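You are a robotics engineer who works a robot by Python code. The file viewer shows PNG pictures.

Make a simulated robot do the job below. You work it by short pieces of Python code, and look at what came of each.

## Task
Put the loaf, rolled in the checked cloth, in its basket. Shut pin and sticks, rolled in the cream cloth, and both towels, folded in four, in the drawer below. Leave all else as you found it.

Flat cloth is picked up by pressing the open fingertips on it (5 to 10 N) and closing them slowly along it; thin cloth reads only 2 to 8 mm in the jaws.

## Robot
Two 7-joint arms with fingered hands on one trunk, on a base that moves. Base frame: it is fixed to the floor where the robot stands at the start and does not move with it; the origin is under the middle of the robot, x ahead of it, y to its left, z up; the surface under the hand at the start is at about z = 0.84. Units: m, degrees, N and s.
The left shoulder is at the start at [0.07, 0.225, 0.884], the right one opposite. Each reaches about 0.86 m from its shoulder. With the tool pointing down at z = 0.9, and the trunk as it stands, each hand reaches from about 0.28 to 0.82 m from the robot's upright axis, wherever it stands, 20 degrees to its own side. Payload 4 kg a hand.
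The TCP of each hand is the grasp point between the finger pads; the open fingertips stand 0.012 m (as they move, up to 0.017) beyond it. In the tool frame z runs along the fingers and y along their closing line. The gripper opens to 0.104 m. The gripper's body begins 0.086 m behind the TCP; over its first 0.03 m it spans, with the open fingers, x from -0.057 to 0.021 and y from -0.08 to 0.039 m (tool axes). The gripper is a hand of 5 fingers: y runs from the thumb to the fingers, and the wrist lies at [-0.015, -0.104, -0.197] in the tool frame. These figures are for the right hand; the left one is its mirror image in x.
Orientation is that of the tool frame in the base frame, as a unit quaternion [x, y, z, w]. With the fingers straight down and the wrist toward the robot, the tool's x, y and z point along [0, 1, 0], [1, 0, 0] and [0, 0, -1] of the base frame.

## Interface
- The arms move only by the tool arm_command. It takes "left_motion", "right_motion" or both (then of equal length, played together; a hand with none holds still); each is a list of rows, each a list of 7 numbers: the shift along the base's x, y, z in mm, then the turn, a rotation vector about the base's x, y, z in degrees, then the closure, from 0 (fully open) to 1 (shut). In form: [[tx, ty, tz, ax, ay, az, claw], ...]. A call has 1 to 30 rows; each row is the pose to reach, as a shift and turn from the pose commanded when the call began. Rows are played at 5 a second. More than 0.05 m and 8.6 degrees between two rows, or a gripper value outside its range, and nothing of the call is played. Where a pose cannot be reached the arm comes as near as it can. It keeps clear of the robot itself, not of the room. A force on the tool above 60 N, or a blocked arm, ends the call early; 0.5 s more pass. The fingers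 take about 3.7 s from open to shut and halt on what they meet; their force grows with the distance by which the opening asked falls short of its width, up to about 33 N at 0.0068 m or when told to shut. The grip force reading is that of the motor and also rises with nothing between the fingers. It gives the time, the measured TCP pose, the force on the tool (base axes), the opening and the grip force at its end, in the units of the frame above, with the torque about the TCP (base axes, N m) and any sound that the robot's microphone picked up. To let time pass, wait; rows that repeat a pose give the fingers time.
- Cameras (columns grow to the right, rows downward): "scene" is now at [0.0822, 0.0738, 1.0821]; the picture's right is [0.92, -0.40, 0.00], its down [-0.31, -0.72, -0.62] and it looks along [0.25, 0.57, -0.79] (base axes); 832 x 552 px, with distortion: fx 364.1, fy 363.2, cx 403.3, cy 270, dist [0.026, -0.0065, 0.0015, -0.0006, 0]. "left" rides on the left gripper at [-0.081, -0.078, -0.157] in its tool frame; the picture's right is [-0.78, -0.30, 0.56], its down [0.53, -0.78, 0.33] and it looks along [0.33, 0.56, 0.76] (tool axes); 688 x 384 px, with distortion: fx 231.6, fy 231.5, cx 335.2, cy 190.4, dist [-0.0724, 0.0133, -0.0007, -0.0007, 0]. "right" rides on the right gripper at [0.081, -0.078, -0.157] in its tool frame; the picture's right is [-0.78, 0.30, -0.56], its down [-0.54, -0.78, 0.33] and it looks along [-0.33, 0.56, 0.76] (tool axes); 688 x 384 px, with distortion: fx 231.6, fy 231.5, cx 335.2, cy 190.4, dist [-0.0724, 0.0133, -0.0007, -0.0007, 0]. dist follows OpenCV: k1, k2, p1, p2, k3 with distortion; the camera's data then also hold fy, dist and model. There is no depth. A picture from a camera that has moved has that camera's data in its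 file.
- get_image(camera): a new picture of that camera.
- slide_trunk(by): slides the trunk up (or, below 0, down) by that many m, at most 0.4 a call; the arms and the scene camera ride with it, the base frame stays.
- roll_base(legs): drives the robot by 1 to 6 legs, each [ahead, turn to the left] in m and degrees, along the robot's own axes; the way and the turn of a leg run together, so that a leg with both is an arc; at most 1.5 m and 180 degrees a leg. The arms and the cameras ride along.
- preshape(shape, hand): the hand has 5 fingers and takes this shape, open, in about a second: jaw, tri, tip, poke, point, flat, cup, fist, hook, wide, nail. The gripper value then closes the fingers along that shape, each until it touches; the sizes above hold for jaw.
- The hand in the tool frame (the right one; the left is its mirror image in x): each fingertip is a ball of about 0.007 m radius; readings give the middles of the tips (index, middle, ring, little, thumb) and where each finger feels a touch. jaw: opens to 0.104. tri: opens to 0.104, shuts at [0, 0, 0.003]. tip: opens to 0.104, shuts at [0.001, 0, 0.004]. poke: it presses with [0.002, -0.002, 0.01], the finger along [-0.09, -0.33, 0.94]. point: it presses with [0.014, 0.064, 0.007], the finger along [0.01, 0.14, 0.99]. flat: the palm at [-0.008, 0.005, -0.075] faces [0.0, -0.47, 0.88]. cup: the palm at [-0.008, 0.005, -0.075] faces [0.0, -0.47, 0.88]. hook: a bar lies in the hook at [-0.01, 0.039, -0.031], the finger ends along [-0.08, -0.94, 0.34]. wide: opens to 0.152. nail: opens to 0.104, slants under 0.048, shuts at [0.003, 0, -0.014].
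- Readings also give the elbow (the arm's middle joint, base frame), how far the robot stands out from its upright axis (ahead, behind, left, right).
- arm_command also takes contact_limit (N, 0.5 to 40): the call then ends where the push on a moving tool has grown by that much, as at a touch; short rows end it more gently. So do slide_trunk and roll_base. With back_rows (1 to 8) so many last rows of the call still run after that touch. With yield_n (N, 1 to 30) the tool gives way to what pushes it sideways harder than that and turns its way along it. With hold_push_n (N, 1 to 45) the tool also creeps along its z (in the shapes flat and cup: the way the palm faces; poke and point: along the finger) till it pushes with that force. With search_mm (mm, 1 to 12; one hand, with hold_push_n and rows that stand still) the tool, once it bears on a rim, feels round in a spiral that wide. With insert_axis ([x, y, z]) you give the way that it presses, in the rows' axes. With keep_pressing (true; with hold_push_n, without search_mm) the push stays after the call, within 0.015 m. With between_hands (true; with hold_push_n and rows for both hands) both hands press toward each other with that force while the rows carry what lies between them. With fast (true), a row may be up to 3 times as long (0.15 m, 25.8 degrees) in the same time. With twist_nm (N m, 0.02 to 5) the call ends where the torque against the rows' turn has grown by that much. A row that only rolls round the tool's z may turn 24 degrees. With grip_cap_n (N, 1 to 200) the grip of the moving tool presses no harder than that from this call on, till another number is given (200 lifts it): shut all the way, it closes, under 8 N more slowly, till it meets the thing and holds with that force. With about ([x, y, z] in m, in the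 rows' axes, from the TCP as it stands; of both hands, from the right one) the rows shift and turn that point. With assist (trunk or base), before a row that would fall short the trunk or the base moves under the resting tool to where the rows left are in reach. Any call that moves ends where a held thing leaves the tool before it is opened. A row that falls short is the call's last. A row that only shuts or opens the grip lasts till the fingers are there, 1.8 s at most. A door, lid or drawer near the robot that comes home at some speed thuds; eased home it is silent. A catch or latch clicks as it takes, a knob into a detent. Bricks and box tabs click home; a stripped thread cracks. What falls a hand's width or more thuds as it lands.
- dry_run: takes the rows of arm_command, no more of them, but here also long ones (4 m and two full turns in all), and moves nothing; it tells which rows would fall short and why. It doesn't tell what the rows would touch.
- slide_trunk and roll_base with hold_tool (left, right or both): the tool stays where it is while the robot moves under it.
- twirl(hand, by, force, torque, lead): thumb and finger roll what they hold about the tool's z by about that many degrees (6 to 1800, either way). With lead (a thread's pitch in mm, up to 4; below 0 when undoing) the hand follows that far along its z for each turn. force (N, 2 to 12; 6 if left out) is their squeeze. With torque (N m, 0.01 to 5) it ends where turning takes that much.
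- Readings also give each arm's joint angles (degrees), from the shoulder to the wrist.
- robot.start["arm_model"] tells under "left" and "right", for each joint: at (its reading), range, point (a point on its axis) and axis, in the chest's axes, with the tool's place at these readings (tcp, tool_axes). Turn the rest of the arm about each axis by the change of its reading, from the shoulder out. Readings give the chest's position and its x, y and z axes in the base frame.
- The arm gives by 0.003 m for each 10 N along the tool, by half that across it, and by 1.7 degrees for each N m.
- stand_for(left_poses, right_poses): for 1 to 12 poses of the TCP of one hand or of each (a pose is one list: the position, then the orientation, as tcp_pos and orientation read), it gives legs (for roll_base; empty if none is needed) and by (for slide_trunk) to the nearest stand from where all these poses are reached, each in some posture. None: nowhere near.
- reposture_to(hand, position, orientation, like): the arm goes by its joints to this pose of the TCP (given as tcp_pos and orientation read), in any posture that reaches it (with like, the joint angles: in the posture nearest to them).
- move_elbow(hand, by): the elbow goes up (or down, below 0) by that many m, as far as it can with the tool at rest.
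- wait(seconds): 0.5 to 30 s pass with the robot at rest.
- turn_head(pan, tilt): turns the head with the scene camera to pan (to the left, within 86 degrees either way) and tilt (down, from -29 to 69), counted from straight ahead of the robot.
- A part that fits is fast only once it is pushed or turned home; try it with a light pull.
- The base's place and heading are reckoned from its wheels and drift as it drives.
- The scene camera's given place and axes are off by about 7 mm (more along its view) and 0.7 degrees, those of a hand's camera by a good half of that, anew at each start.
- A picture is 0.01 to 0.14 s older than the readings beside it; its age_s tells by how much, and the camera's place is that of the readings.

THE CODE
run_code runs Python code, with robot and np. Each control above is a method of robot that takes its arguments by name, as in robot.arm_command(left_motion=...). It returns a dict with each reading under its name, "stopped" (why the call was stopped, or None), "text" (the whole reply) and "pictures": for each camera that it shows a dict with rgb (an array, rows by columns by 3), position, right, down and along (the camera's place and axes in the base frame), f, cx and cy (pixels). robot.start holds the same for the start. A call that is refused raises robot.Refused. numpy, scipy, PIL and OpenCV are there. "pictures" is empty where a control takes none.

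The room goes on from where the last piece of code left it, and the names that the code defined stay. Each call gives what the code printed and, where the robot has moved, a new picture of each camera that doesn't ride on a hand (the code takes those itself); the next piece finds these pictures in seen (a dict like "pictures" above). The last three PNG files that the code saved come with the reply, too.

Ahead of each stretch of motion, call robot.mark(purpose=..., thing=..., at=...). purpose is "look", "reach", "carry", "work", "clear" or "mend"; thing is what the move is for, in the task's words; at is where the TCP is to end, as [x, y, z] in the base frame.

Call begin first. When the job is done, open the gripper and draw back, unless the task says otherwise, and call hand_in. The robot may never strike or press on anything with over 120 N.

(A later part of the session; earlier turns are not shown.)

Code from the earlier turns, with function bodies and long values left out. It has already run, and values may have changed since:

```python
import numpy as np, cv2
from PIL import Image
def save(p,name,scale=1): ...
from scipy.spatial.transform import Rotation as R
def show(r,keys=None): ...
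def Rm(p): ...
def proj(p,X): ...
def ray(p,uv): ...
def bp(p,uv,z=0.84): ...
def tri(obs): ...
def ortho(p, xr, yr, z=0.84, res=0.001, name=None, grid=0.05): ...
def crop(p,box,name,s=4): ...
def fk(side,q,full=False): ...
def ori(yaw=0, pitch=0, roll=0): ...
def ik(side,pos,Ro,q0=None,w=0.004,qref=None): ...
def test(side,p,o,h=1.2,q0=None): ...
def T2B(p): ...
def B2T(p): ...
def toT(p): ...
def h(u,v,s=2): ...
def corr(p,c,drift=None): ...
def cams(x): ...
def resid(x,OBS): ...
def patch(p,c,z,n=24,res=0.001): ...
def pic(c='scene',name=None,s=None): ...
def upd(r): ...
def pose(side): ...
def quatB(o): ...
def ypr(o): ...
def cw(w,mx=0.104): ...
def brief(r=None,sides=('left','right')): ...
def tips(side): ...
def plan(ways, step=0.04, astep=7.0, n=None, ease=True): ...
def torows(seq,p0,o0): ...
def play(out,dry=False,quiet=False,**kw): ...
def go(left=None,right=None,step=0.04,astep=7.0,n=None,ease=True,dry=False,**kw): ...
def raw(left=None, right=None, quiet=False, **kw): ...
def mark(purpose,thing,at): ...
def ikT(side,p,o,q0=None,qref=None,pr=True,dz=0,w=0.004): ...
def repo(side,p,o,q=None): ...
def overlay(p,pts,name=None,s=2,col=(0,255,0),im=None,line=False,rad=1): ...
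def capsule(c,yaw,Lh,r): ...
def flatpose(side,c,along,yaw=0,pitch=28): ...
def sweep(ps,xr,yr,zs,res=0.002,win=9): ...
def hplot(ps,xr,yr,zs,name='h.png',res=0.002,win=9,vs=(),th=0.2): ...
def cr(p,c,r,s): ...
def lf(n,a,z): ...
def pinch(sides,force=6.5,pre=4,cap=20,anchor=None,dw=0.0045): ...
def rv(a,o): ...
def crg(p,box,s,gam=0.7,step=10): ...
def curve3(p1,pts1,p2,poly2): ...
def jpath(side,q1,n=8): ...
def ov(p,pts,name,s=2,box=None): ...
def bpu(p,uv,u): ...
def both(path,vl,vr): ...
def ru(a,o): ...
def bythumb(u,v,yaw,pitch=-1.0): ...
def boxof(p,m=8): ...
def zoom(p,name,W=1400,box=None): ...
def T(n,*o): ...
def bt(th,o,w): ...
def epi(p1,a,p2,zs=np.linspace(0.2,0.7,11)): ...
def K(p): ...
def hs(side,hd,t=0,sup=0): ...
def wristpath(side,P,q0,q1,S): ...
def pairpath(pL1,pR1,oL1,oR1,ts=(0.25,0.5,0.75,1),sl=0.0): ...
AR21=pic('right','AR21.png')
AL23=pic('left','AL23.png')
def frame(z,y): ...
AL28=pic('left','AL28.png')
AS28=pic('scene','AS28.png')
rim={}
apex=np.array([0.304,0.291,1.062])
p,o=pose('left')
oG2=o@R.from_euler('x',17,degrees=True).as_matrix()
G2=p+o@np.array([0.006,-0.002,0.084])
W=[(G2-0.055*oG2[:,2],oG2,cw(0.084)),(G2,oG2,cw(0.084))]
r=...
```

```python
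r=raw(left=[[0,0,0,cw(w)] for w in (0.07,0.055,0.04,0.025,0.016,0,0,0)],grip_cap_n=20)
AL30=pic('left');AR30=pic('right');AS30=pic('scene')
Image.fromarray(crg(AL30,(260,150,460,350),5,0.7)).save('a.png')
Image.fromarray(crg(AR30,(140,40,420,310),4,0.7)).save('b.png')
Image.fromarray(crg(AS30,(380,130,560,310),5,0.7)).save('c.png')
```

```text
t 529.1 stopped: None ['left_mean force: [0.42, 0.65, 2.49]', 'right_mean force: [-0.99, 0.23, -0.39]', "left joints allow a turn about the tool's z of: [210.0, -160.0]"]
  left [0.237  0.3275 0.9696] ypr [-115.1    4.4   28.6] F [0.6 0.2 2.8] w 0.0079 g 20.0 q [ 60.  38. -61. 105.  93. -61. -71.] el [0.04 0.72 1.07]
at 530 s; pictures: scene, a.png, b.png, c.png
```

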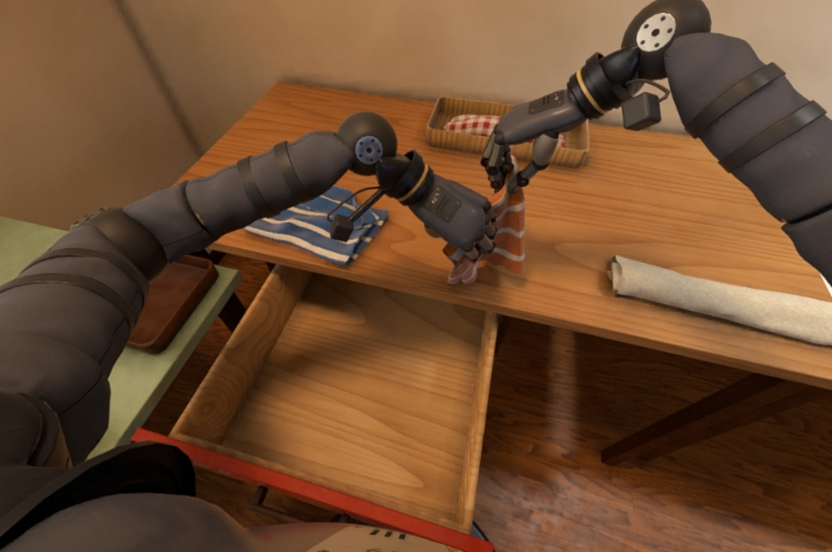

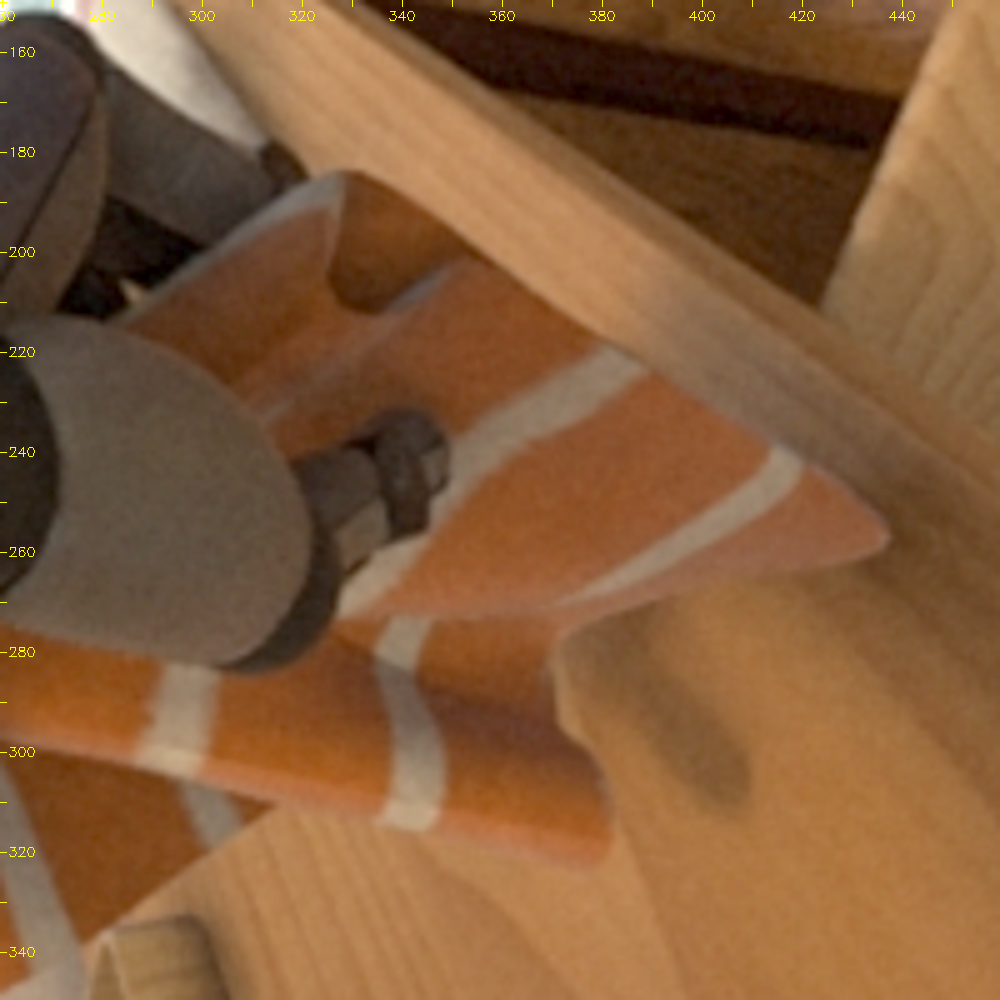

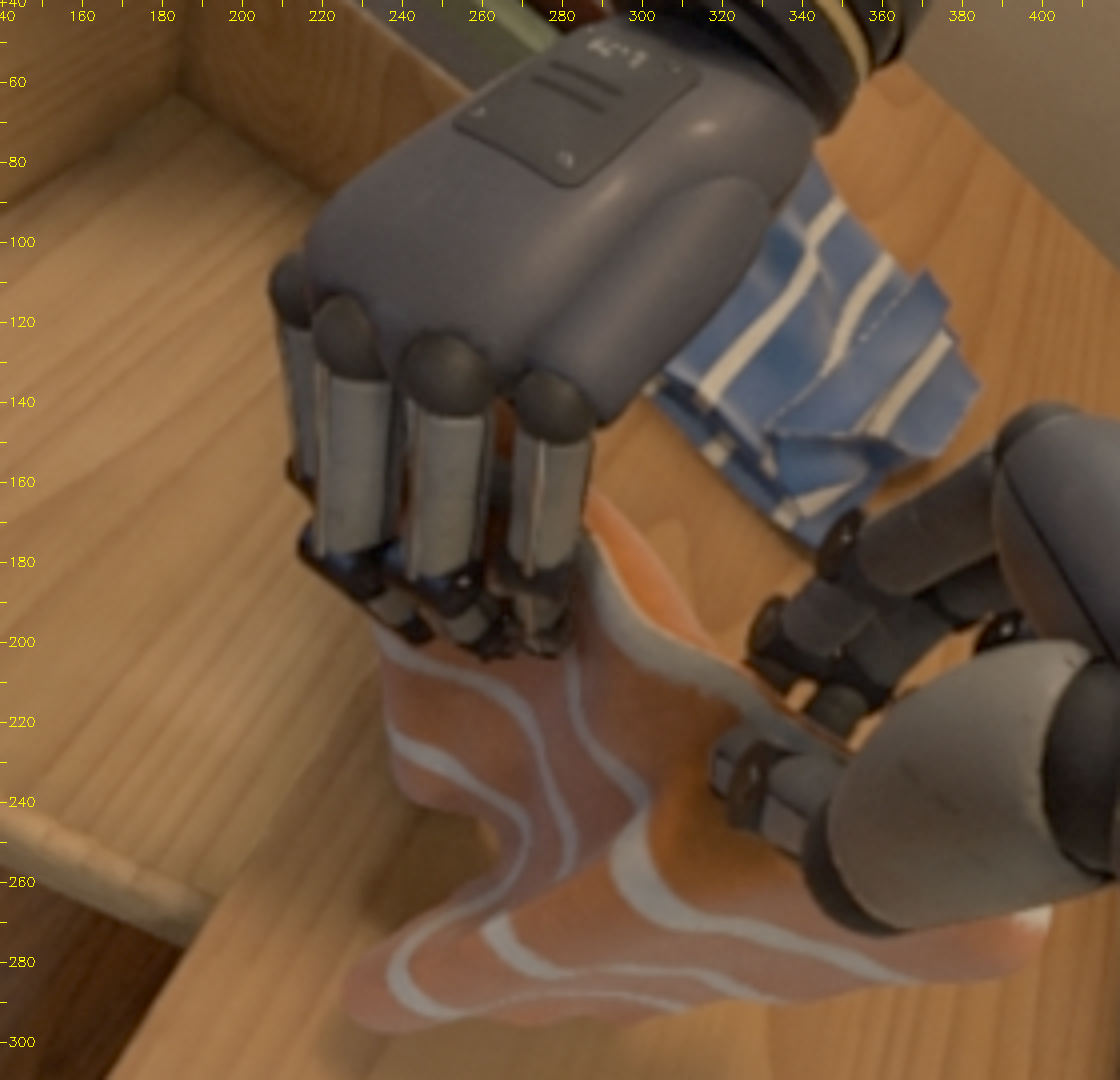

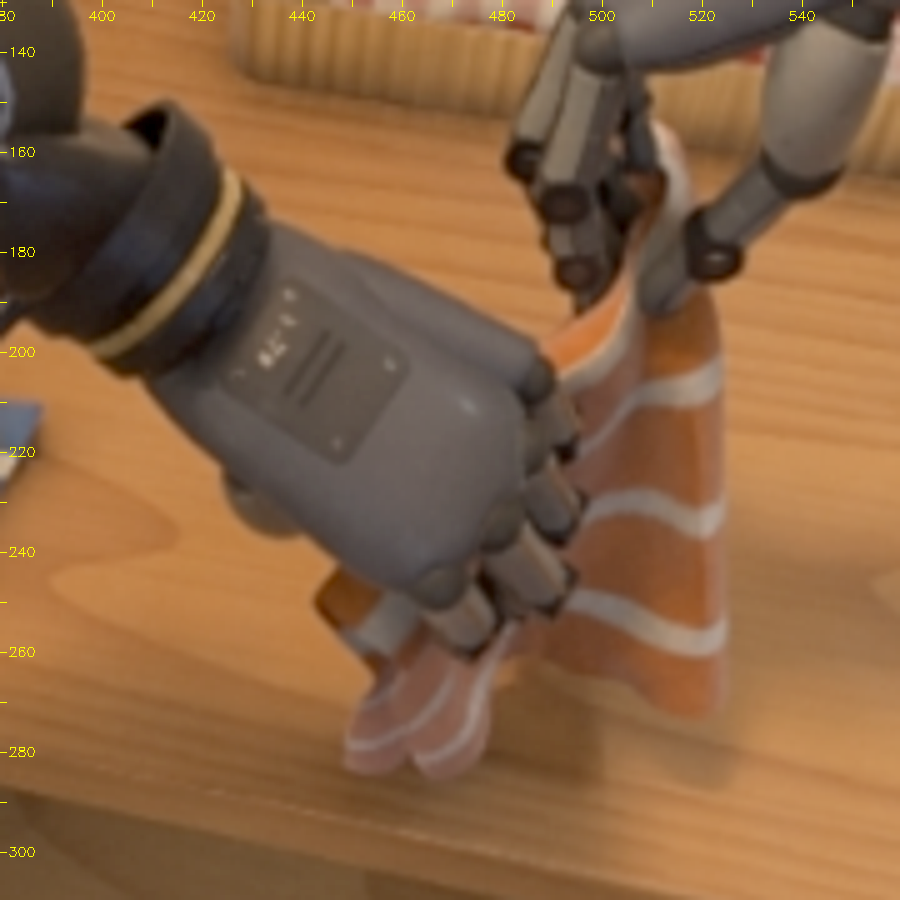

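```python
print(bp(AS30,[h(413,394,1.5),h(747,458,1.5)],0.84))
def pair(u,v,z,phi,pl,pr,roll=4):
    pR=np.array([u,v,z]);f=np.radians(phi)
    return (pR+[-0.104,-0.044*np.sin(f),-0.044*np.cos(f)],ori(-90,pl),1),(pR,ori(90,pr,roll),1)
print(np.round(ori(90,0,4)[:,2],2))
P=[pair(0.275,0.30,1.05,0,5,0,0),pair(0.17,0.335,1.04,0,10,-3,0),pair(0.13,0.34,0.97,0,14,-6,0),pair(0.13,0.32,0.89,0,18,-8,0),pair(0.145,0.303,0.838,0,20,-10,0)]
WL=[a for a,b in P];WR=[b for a,b in P]
out=plan({'left':WL,'right':WR},0.028,6)
print(np.round([np.linalg.norm(a[0]-b[0]) for a,b in zip(out['left'],out['right'])],3))
P2=[pair(0.158,0.312,0.795,10,20,-10,0),pair(0.162,0.35,0.75,30,23,-12,0),pair(0.162,0.40,0.70,55,26,-15,0),pair(0.162,0.435,0.665,78,28,-17,0),pair(0.162,0.455,0.650,88,28,-18,0)]
r=go(left=WL+[a for a,b in P2],right=WR+[b for a,b in P2],dry=True)
```

```text
[[0.222  0.6865 0.84  ]
 [0.2342 0.2551 0.84  ]]
[-0.07  0.   -1.  ]
[0.108 0.102 0.099 0.098 0.1   0.104 0.108 0.114 0.116 0.116 0.115 0.113 0.113 0.113 0.113 0.113 0.113 0.113 0.113 0.113 0.113 0.113]
24 rows; every row is in reach
left fingertips at the last pose, as now bent (base frame): [[-0.034, 0.402, 0.65], [-0.016, 0.407, 0.649], [-0.001, 0.417, 0.649], [0.013, 0.425, 0.661], [-0.032, 0.417, 0.646]]
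right fingertips at the last pose, as now bent (base frame): [[0.054, 0.488, 0.642], [0.072, 0.491, 0.644], [0.088, 0.492, 0.648], [0.102, 0.5, 0.659], [0.061, 0.476, 0.651]]
at 531 s; pictures: scene
```

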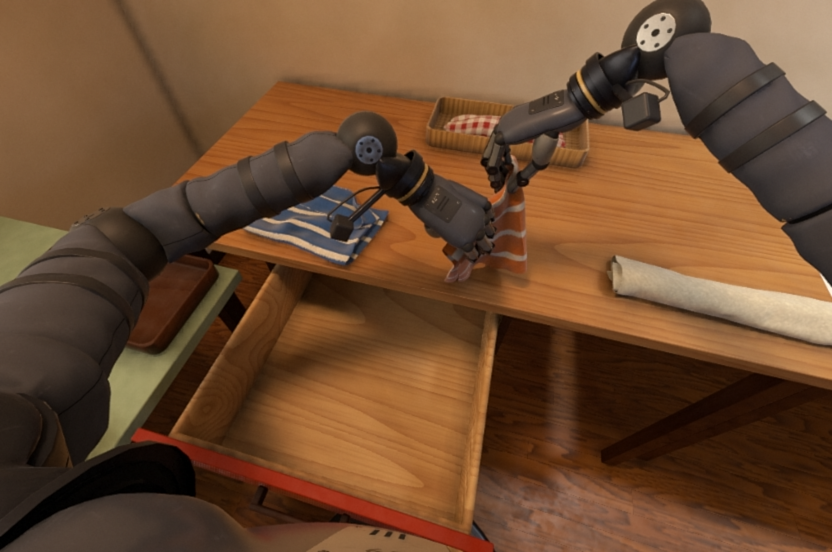

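```python
mark('carry','orange towel',[0.162,0.455,0.65])
r=play(out)
AL31=pic('left','AL31.png');AR31=pic('right','AR31.png');AS31=pic('scene')
Image.fromarray(crg(AS31,(300,200,600,480),4,0.7)).save('c.png')
```

```text
t 535.9 stopped: None ["left joints allow a turn about the tool's z of: [70.0, -120.0]", "right joints allow a turn about the tool's z of: [100.0, -170.0]"]
  left [0.0408 0.3032 0.7938] ypr [-90.2  19.8   0.2] F [1.  1.1 1.9] w 0.0034 g 19.6 q [ 33.  46. -77. 118.  75. -31. -40.] el [-0.06  0.75  1.  ]
  right [0.1446 0.3029 0.8377] ypr [ 89.8 -10.   -0. ] F [-0.6  0.4 -1.1] w 0.0082 g 19.8 q [ 61.  28. -84. 106.  71. -63. -16.] el [ 0.06 -0.06  1.06]
at 537 s; pictures: scene, AL31.png, AR31.png, c.png
```

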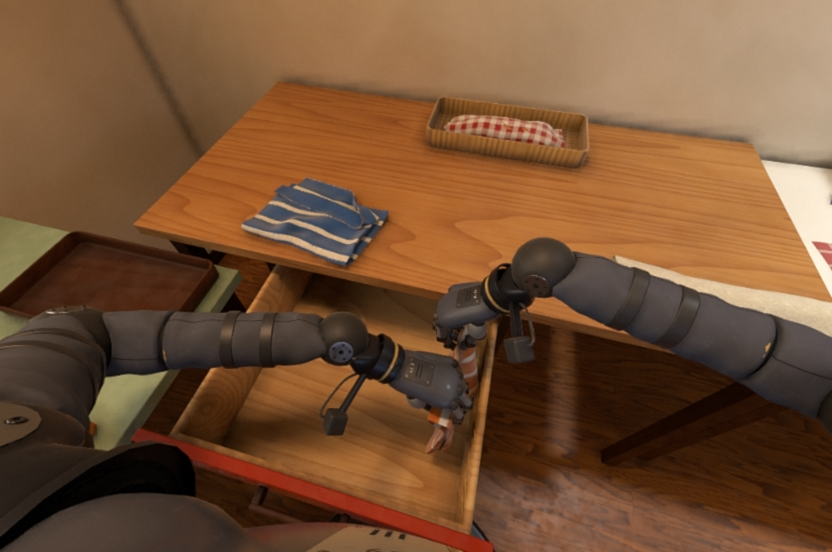

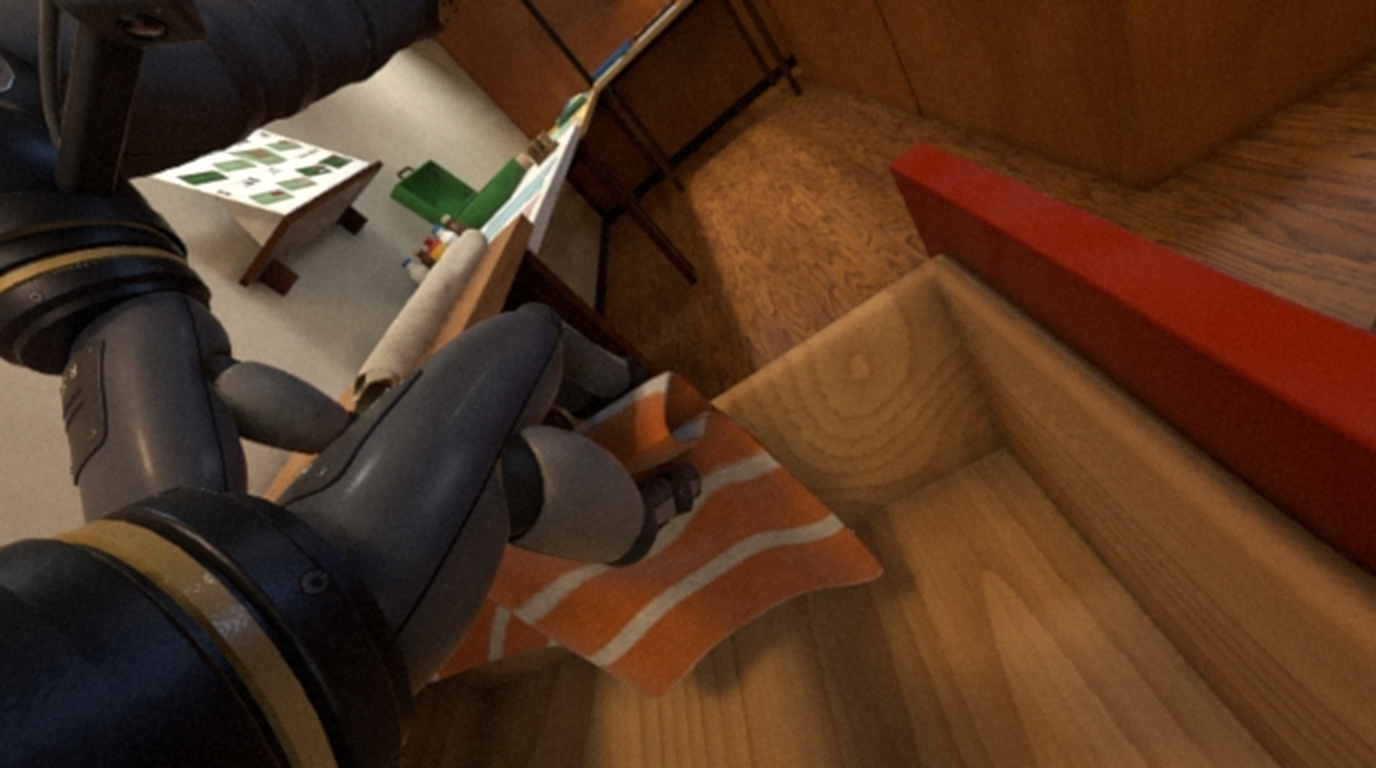

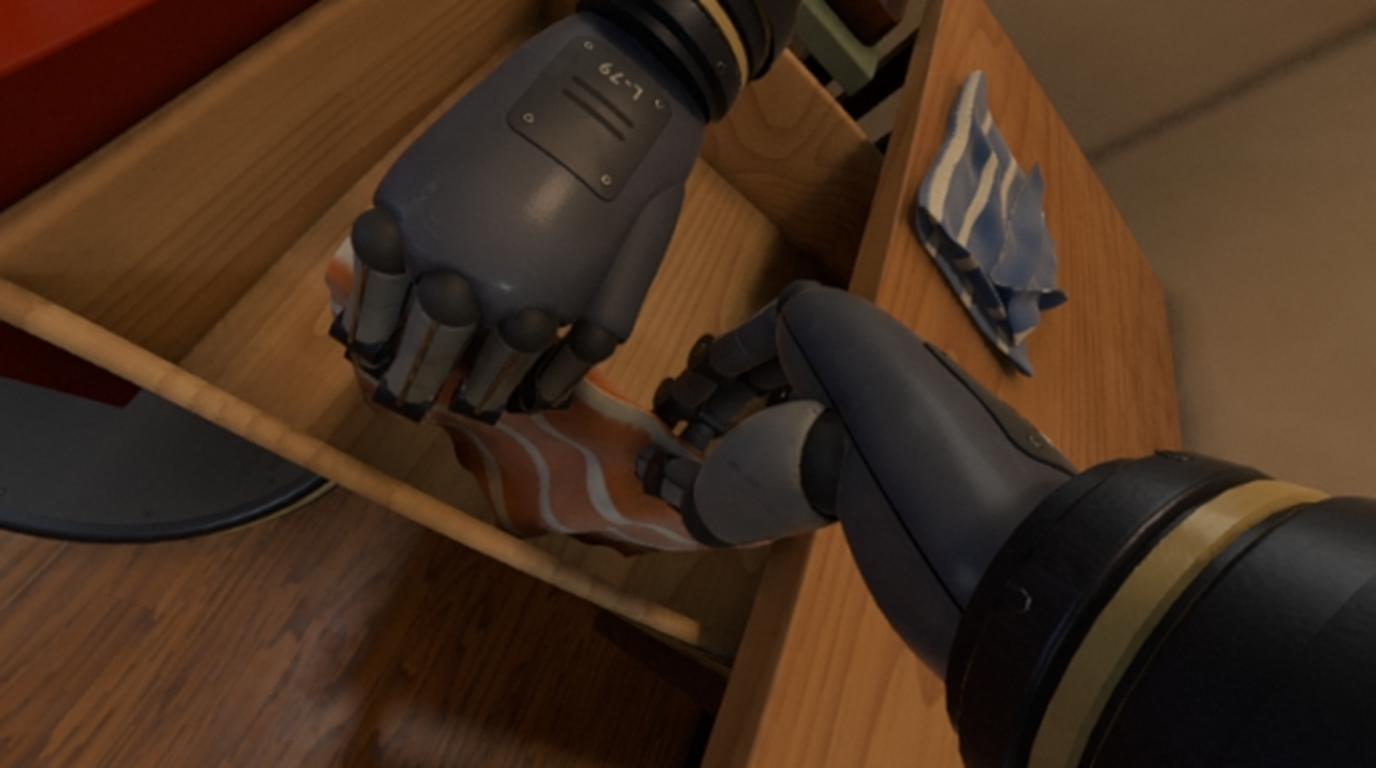

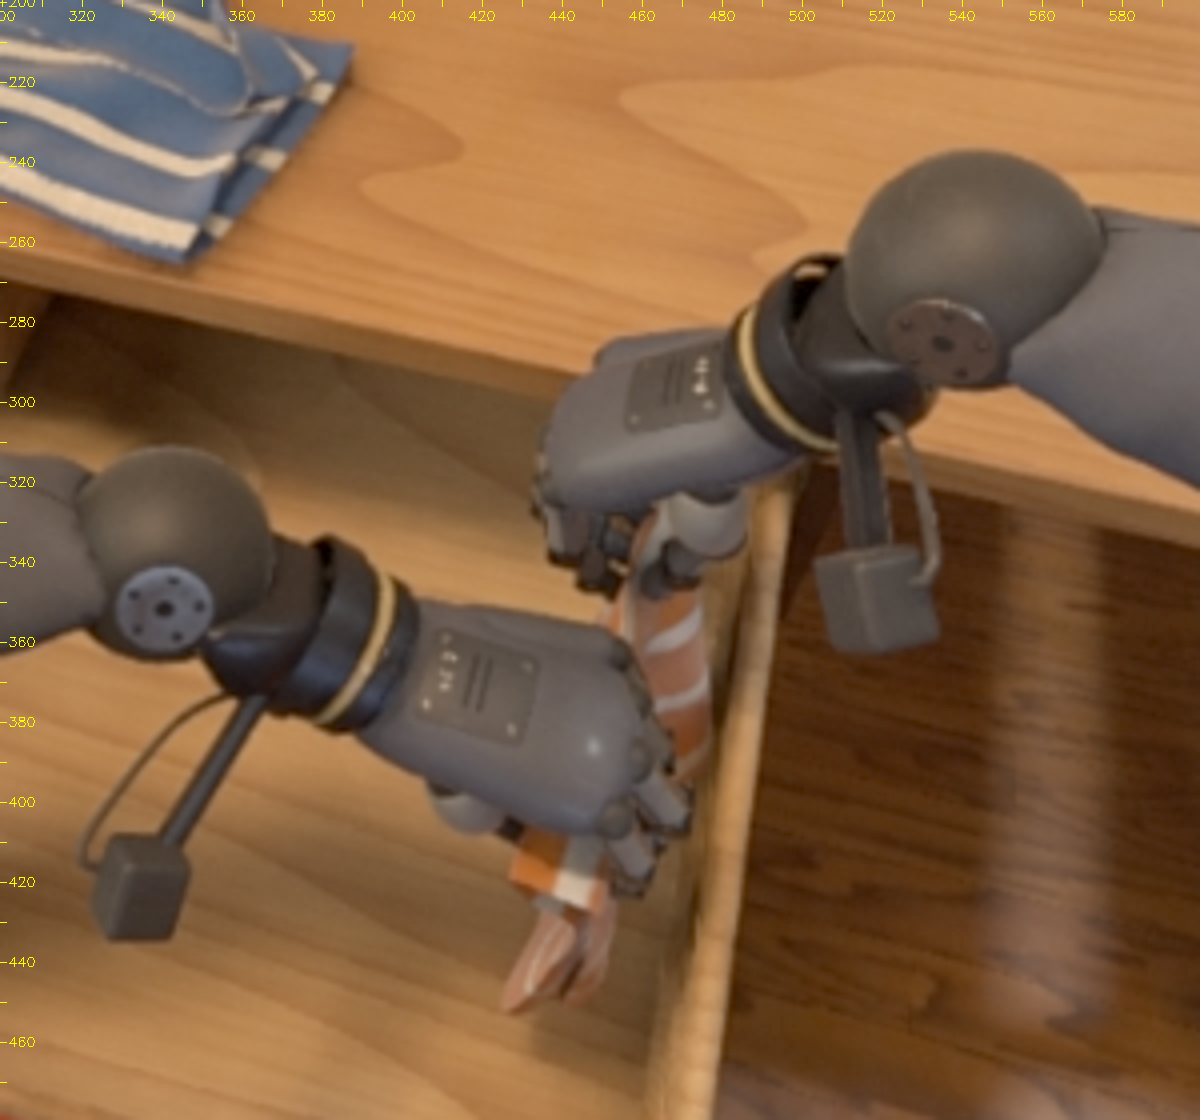

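```python
Image.fromarray(crg(AL31,(200,170,540,384),4,0.6)).save('a.png')
T('floor front right',(AL31,h(1003,450)),(AL28,h(1178,203)),(AS28,h(685,782,1.5)))
T('floor front right b',(AL31,h(1003,450)),(AL28,h(1178,203)))
T('near corner',(AL31,h(882,572)),(AS31,(426,452)))
p,o=pose('right')
for y0 in (0,0.015,0.03):
    pr=np.array([0.5018,0.2809,1.0466]);d=ray(AR21,h(818,535))[0];n_=ori(90,0.6)[:,1];t_=((pr+y0*n_-AR21['position'])@n_)/(d@n_);print(y0,np.round(AR21['position']+t_*d-pr,3))
```

```text
floor front right [-0.0852  0.2561  0.6176] [0.0055 0.0033 0.0076]
floor front right b [-0.0869  0.2607  0.6207] [0.0024 0.0024]
near corner [0.0014 0.3265 0.6803] [0.0009 0.0009]
0 [ 0.077 -0.     0.014]
0.015 [ 0.107  0.015 -0.013]
0.03 [ 0.137  0.03  -0.04 ]
at 537 s; pictures: a.png
```

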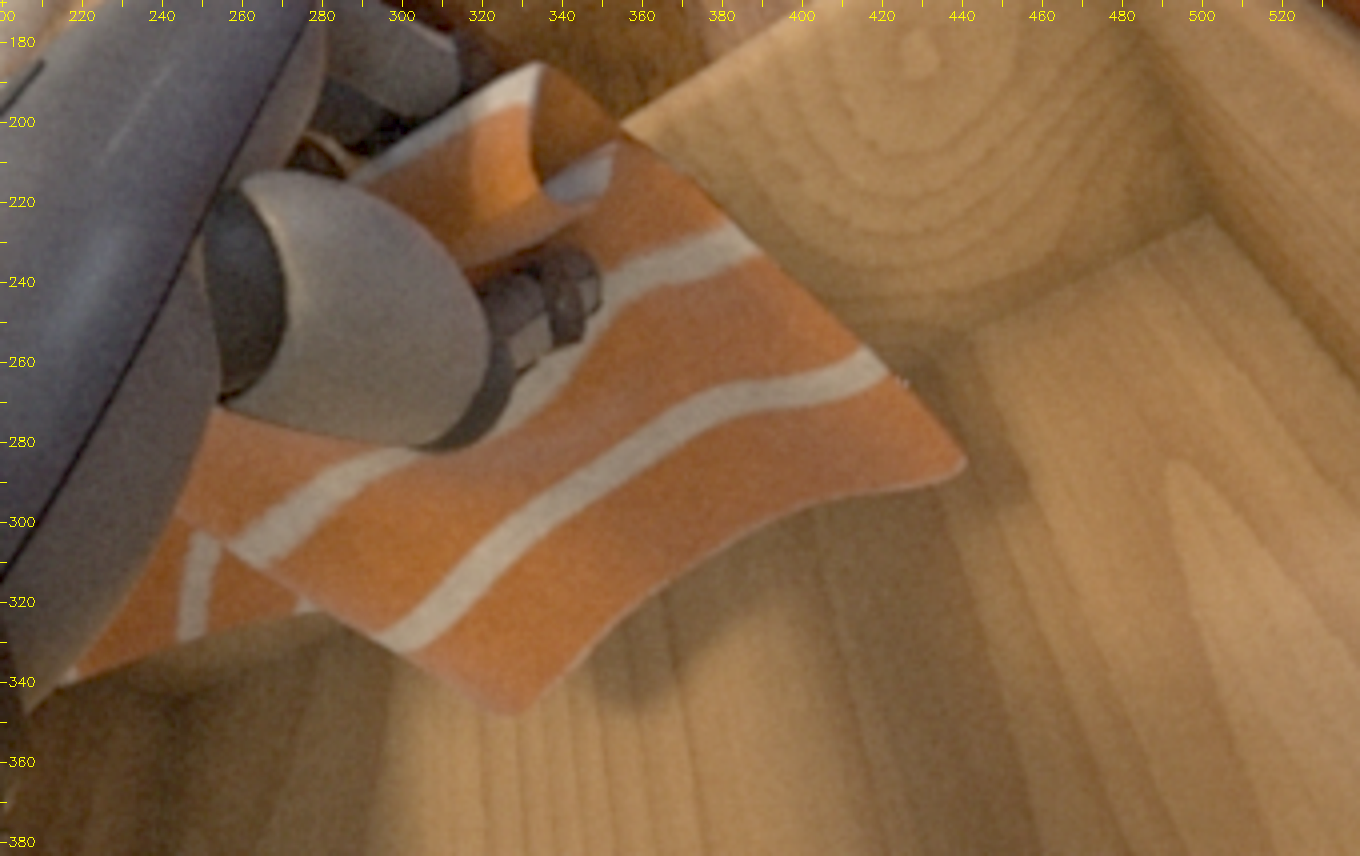

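```python
P2=[pair(0.168,0.303,0.812,0,20,-10,-5),pair(0.163,0.318,0.782,10,21,-11,-8),pair(0.152,0.35,0.748,30,23,-12,-8),pair(0.145,0.395,0.702,55,26,-15,-6),pair(0.142,0.428,0.668,78,28,-17,-3),pair(0.141,0.448,0.652,88,28,-18,0)]
WL=[a for a,b in P2];WR=[b for a,b in P2]
out=plan({'left':WL,'right':WR},0.018,5)
r=play(out,dry=True)
if 'every row' in r['text']:
    r=play(out)
    AL32=pic('left','AL32.png');AR32=pic('right','AR32.png');AS32=pic('scene')
    Image.fromarray(crg(AS32,(250,230,550,510),4,0.7)).save('c.png')
```

```text
18 rows; every row is in reach
left fingertips at the last pose, as now bent (base frame): [[-0.052, 0.391, 0.652], [-0.035, 0.396, 0.651], [-0.02, 0.405, 0.652], [-0.006, 0.414, 0.663], [-0.051, 0.406, 0.648]]
right fingertips at the last pose, as now bent (base frame): [[0.036, 0.476, 0.645], [0.053, 0.479, 0.646], [0.069, 0.481, 0.65], [0.083, 0.489, 0.661], [0.042, 0.464, 0.653]]
t 540.7 stopped: None ["left joints allow a turn about the tool's z of: [60.0, -110.0]", "right joints allow a turn about the tool's z of: [60.0, -20.0]"]
  left [0.0372 0.4034 0.6511] ypr [-89.8  28.1  -0.3] F [2.1 1.6 1.7] w 0.0024 g 20.5 q [  10.   44.  -58.   86.  126.  -42. -113.] el [-0.14  0.75  0.96]
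  right [0.1403 0.4482 0.6526] ypr [ 90.4 -17.9  -0. ] F [-0.2 -0.9  0.3] w 0.0084 g 20.1 q [ 48.  -8. -92.  55.  60. -53. -24.] el [0.04 0.14 0.98]
at 541 s; pictures: scene, AL32.png, AR32.png, c.png
```

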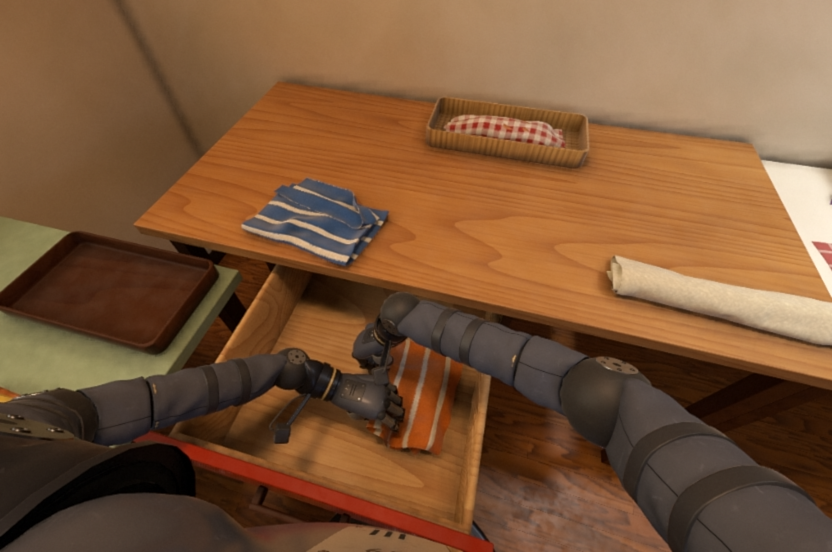

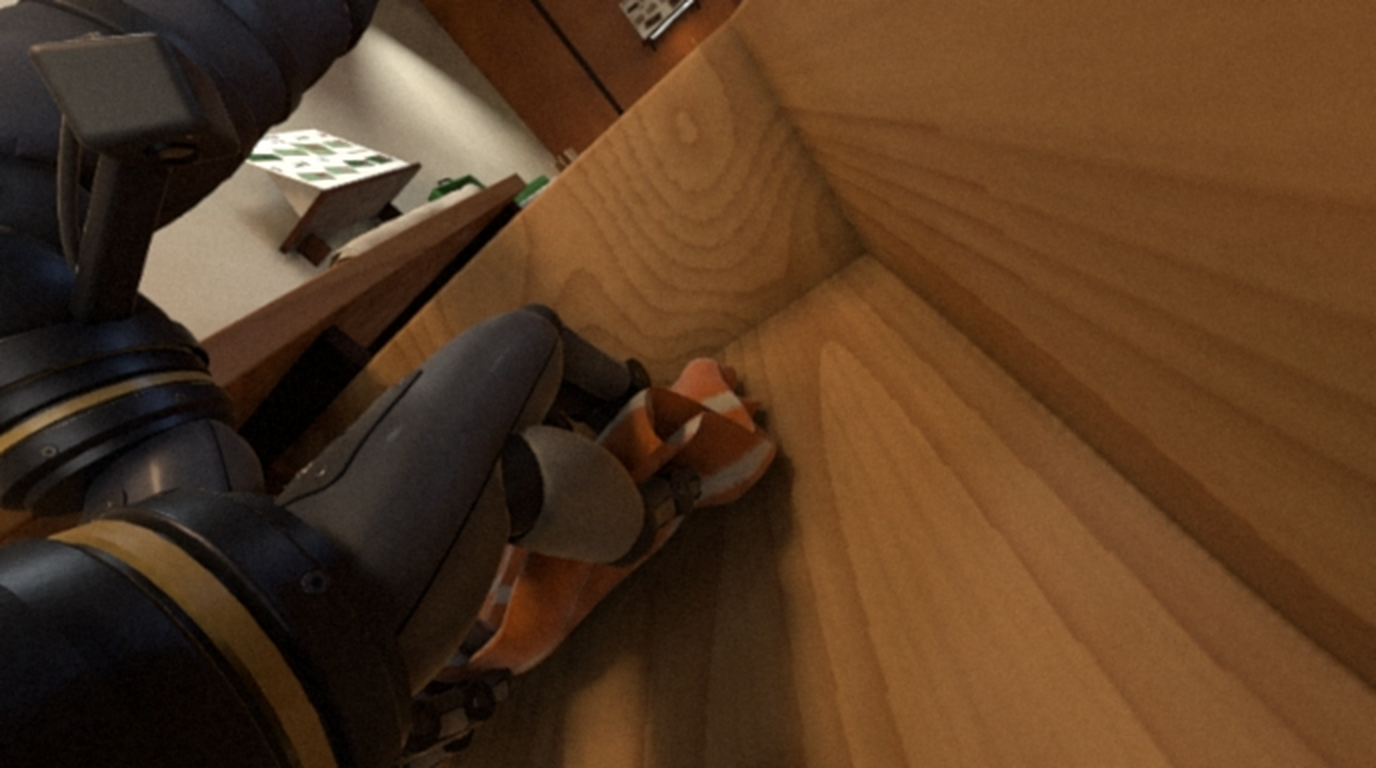

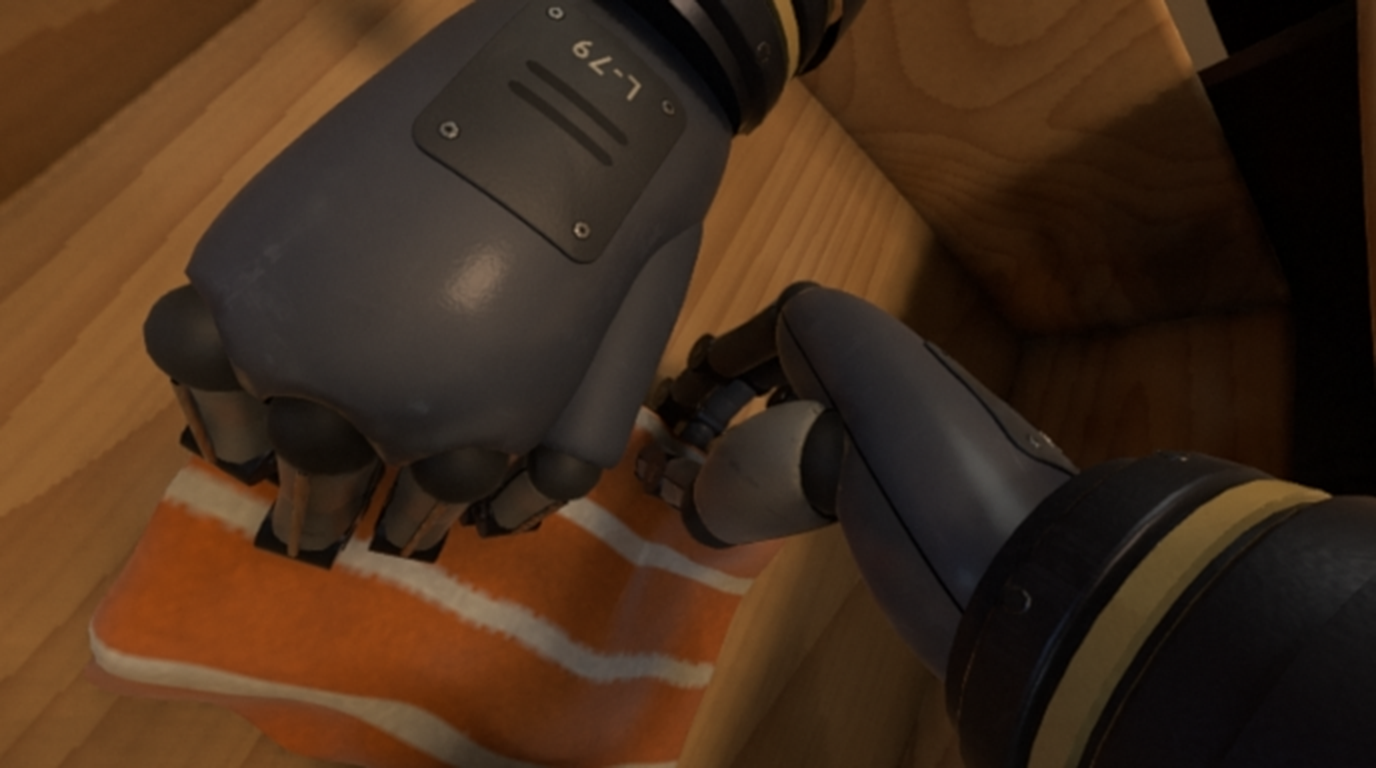

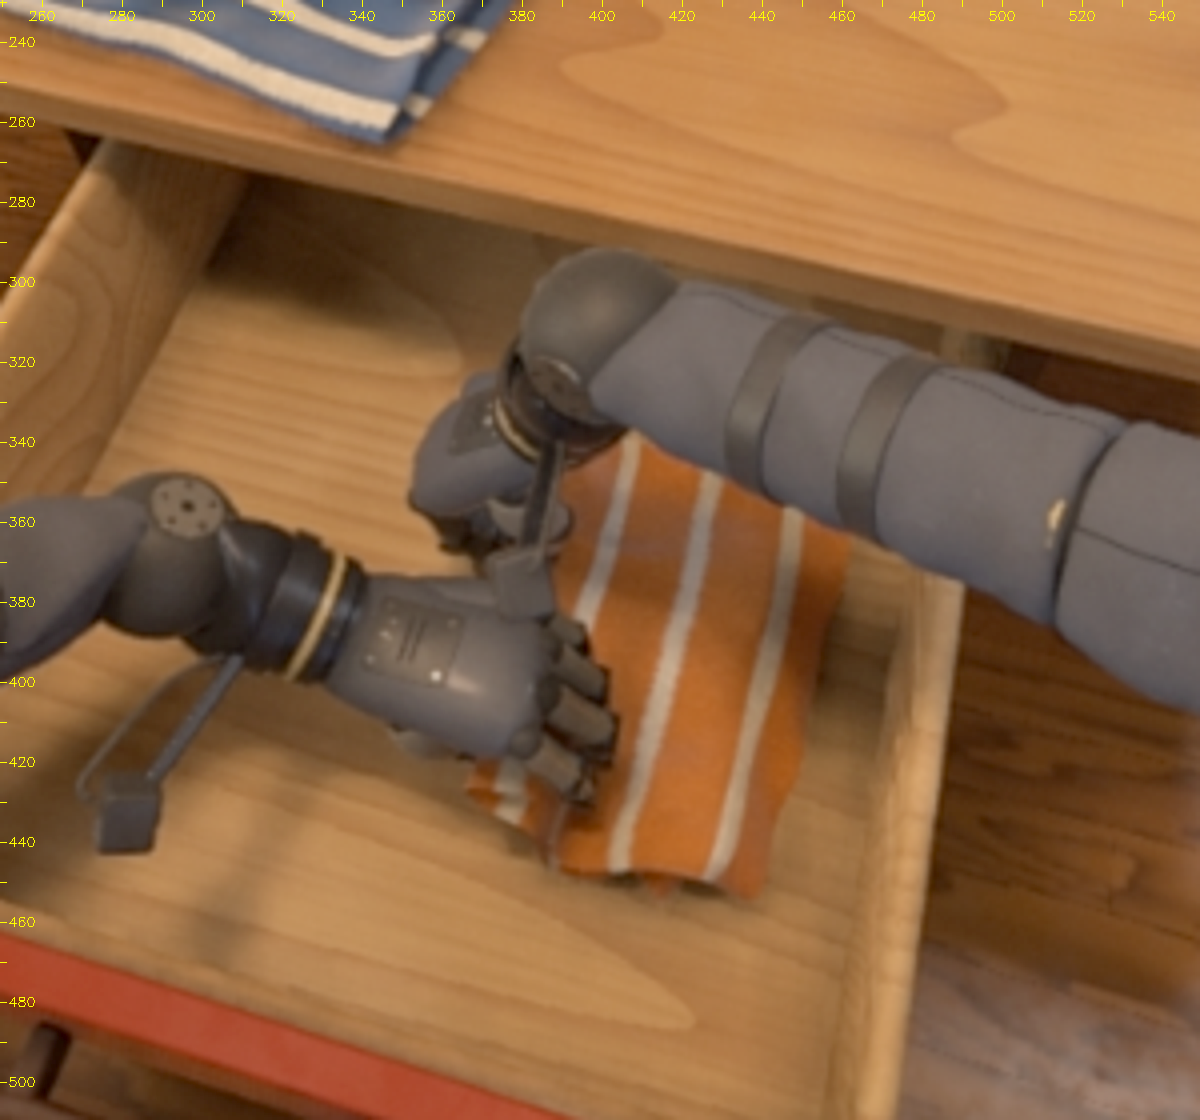

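```python
pL,oL=pose('left');pR,oR=pose('right')
mark('clear','orange towel',[0.13,0.47,0.86])
WL=[(pL+[0,0.004,-0.002],oL,cw(0.016)),(pL+[0,0.016,-0.001],oL,cw(0.03)),(pL+[0,0.05,0.004],oL,cw(0.032)),(pL+[0,0.085,0.018],ori(-90,24),cw(0.032)),(np.array([0.045,0.52,0.73]),ori(-85,14),cw(0.04)),(np.array([0.09,0.57,0.84]),ori(-65,3),cw(0.05))]
WR=[(pR+[0,0.003,-0.002],oR,cw(0.018)),(pR+[0,0.012,-0.001],oR,cw(0.03)),(pR+[0,0.032,0.006],oR,cw(0.032)),(pR+[0,0.045,0.03],ori(90,-15),cw(0.032)),(np.array([0.14,0.47,0.75]),ori(85,-10),cw(0.04)),(np.array([0.15,0.40,0.88]),ori(60,-3),cw(0.05))]
out=plan({'left':WL,'right':WR},0.025,6)
r=play(out,dry=True)
if 'every row' in r['text']:
    r=play(out)
    AL33=pic('left','AL33.png');AR33=pic('right','AR33.png');AS33=pic('scene')
    Image.fromarray(crg(AS33,(250,230,550,510),4,0.7)).save('c.png')
```

```text
18 rows; every row is in reach
left fingertips at the last pose, as now bent (base frame): [[-0.03, 0.564, 0.835], [-0.017, 0.578, 0.836], [-0.007, 0.592, 0.84], [0.005, 0.6, 0.852], [-0.036, 0.58, 0.839]]
right fingertips at the last pose, as now bent (base frame): [[0.061, 0.436, 0.875], [0.078, 0.43, 0.875], [0.092, 0.421, 0.879], [0.107, 0.419, 0.891], [0.06, 0.421, 0.88]]
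t 544.8 stopped: None ["left joints allow a turn about the tool's z of: [180.0, -10.0]", "right joints allow a turn about the tool's z of: [70.0, -160.0]"]
  left [0.0898 0.5707 0.8399] ypr [-65.3   3.    0.2] F [-1.4  0.6 -0.8] w 0.0494 g 0.0 q [ 22.  85. -55. 123.  94. -32. -43.] el [-0.16  0.86  1.16]
  right [0.1509 0.3997 0.8799] ypr [59.7 -3.  -0. ] F [-0.3 -0.1  0.5] w 0.0492 g 0.1 q [ 56.  15. -77. 108.  45. -71.  26.] el [0.07 0.01 1.03]
at 545 s; pictures: scene, AL33.png, AR33.png, c.png
```

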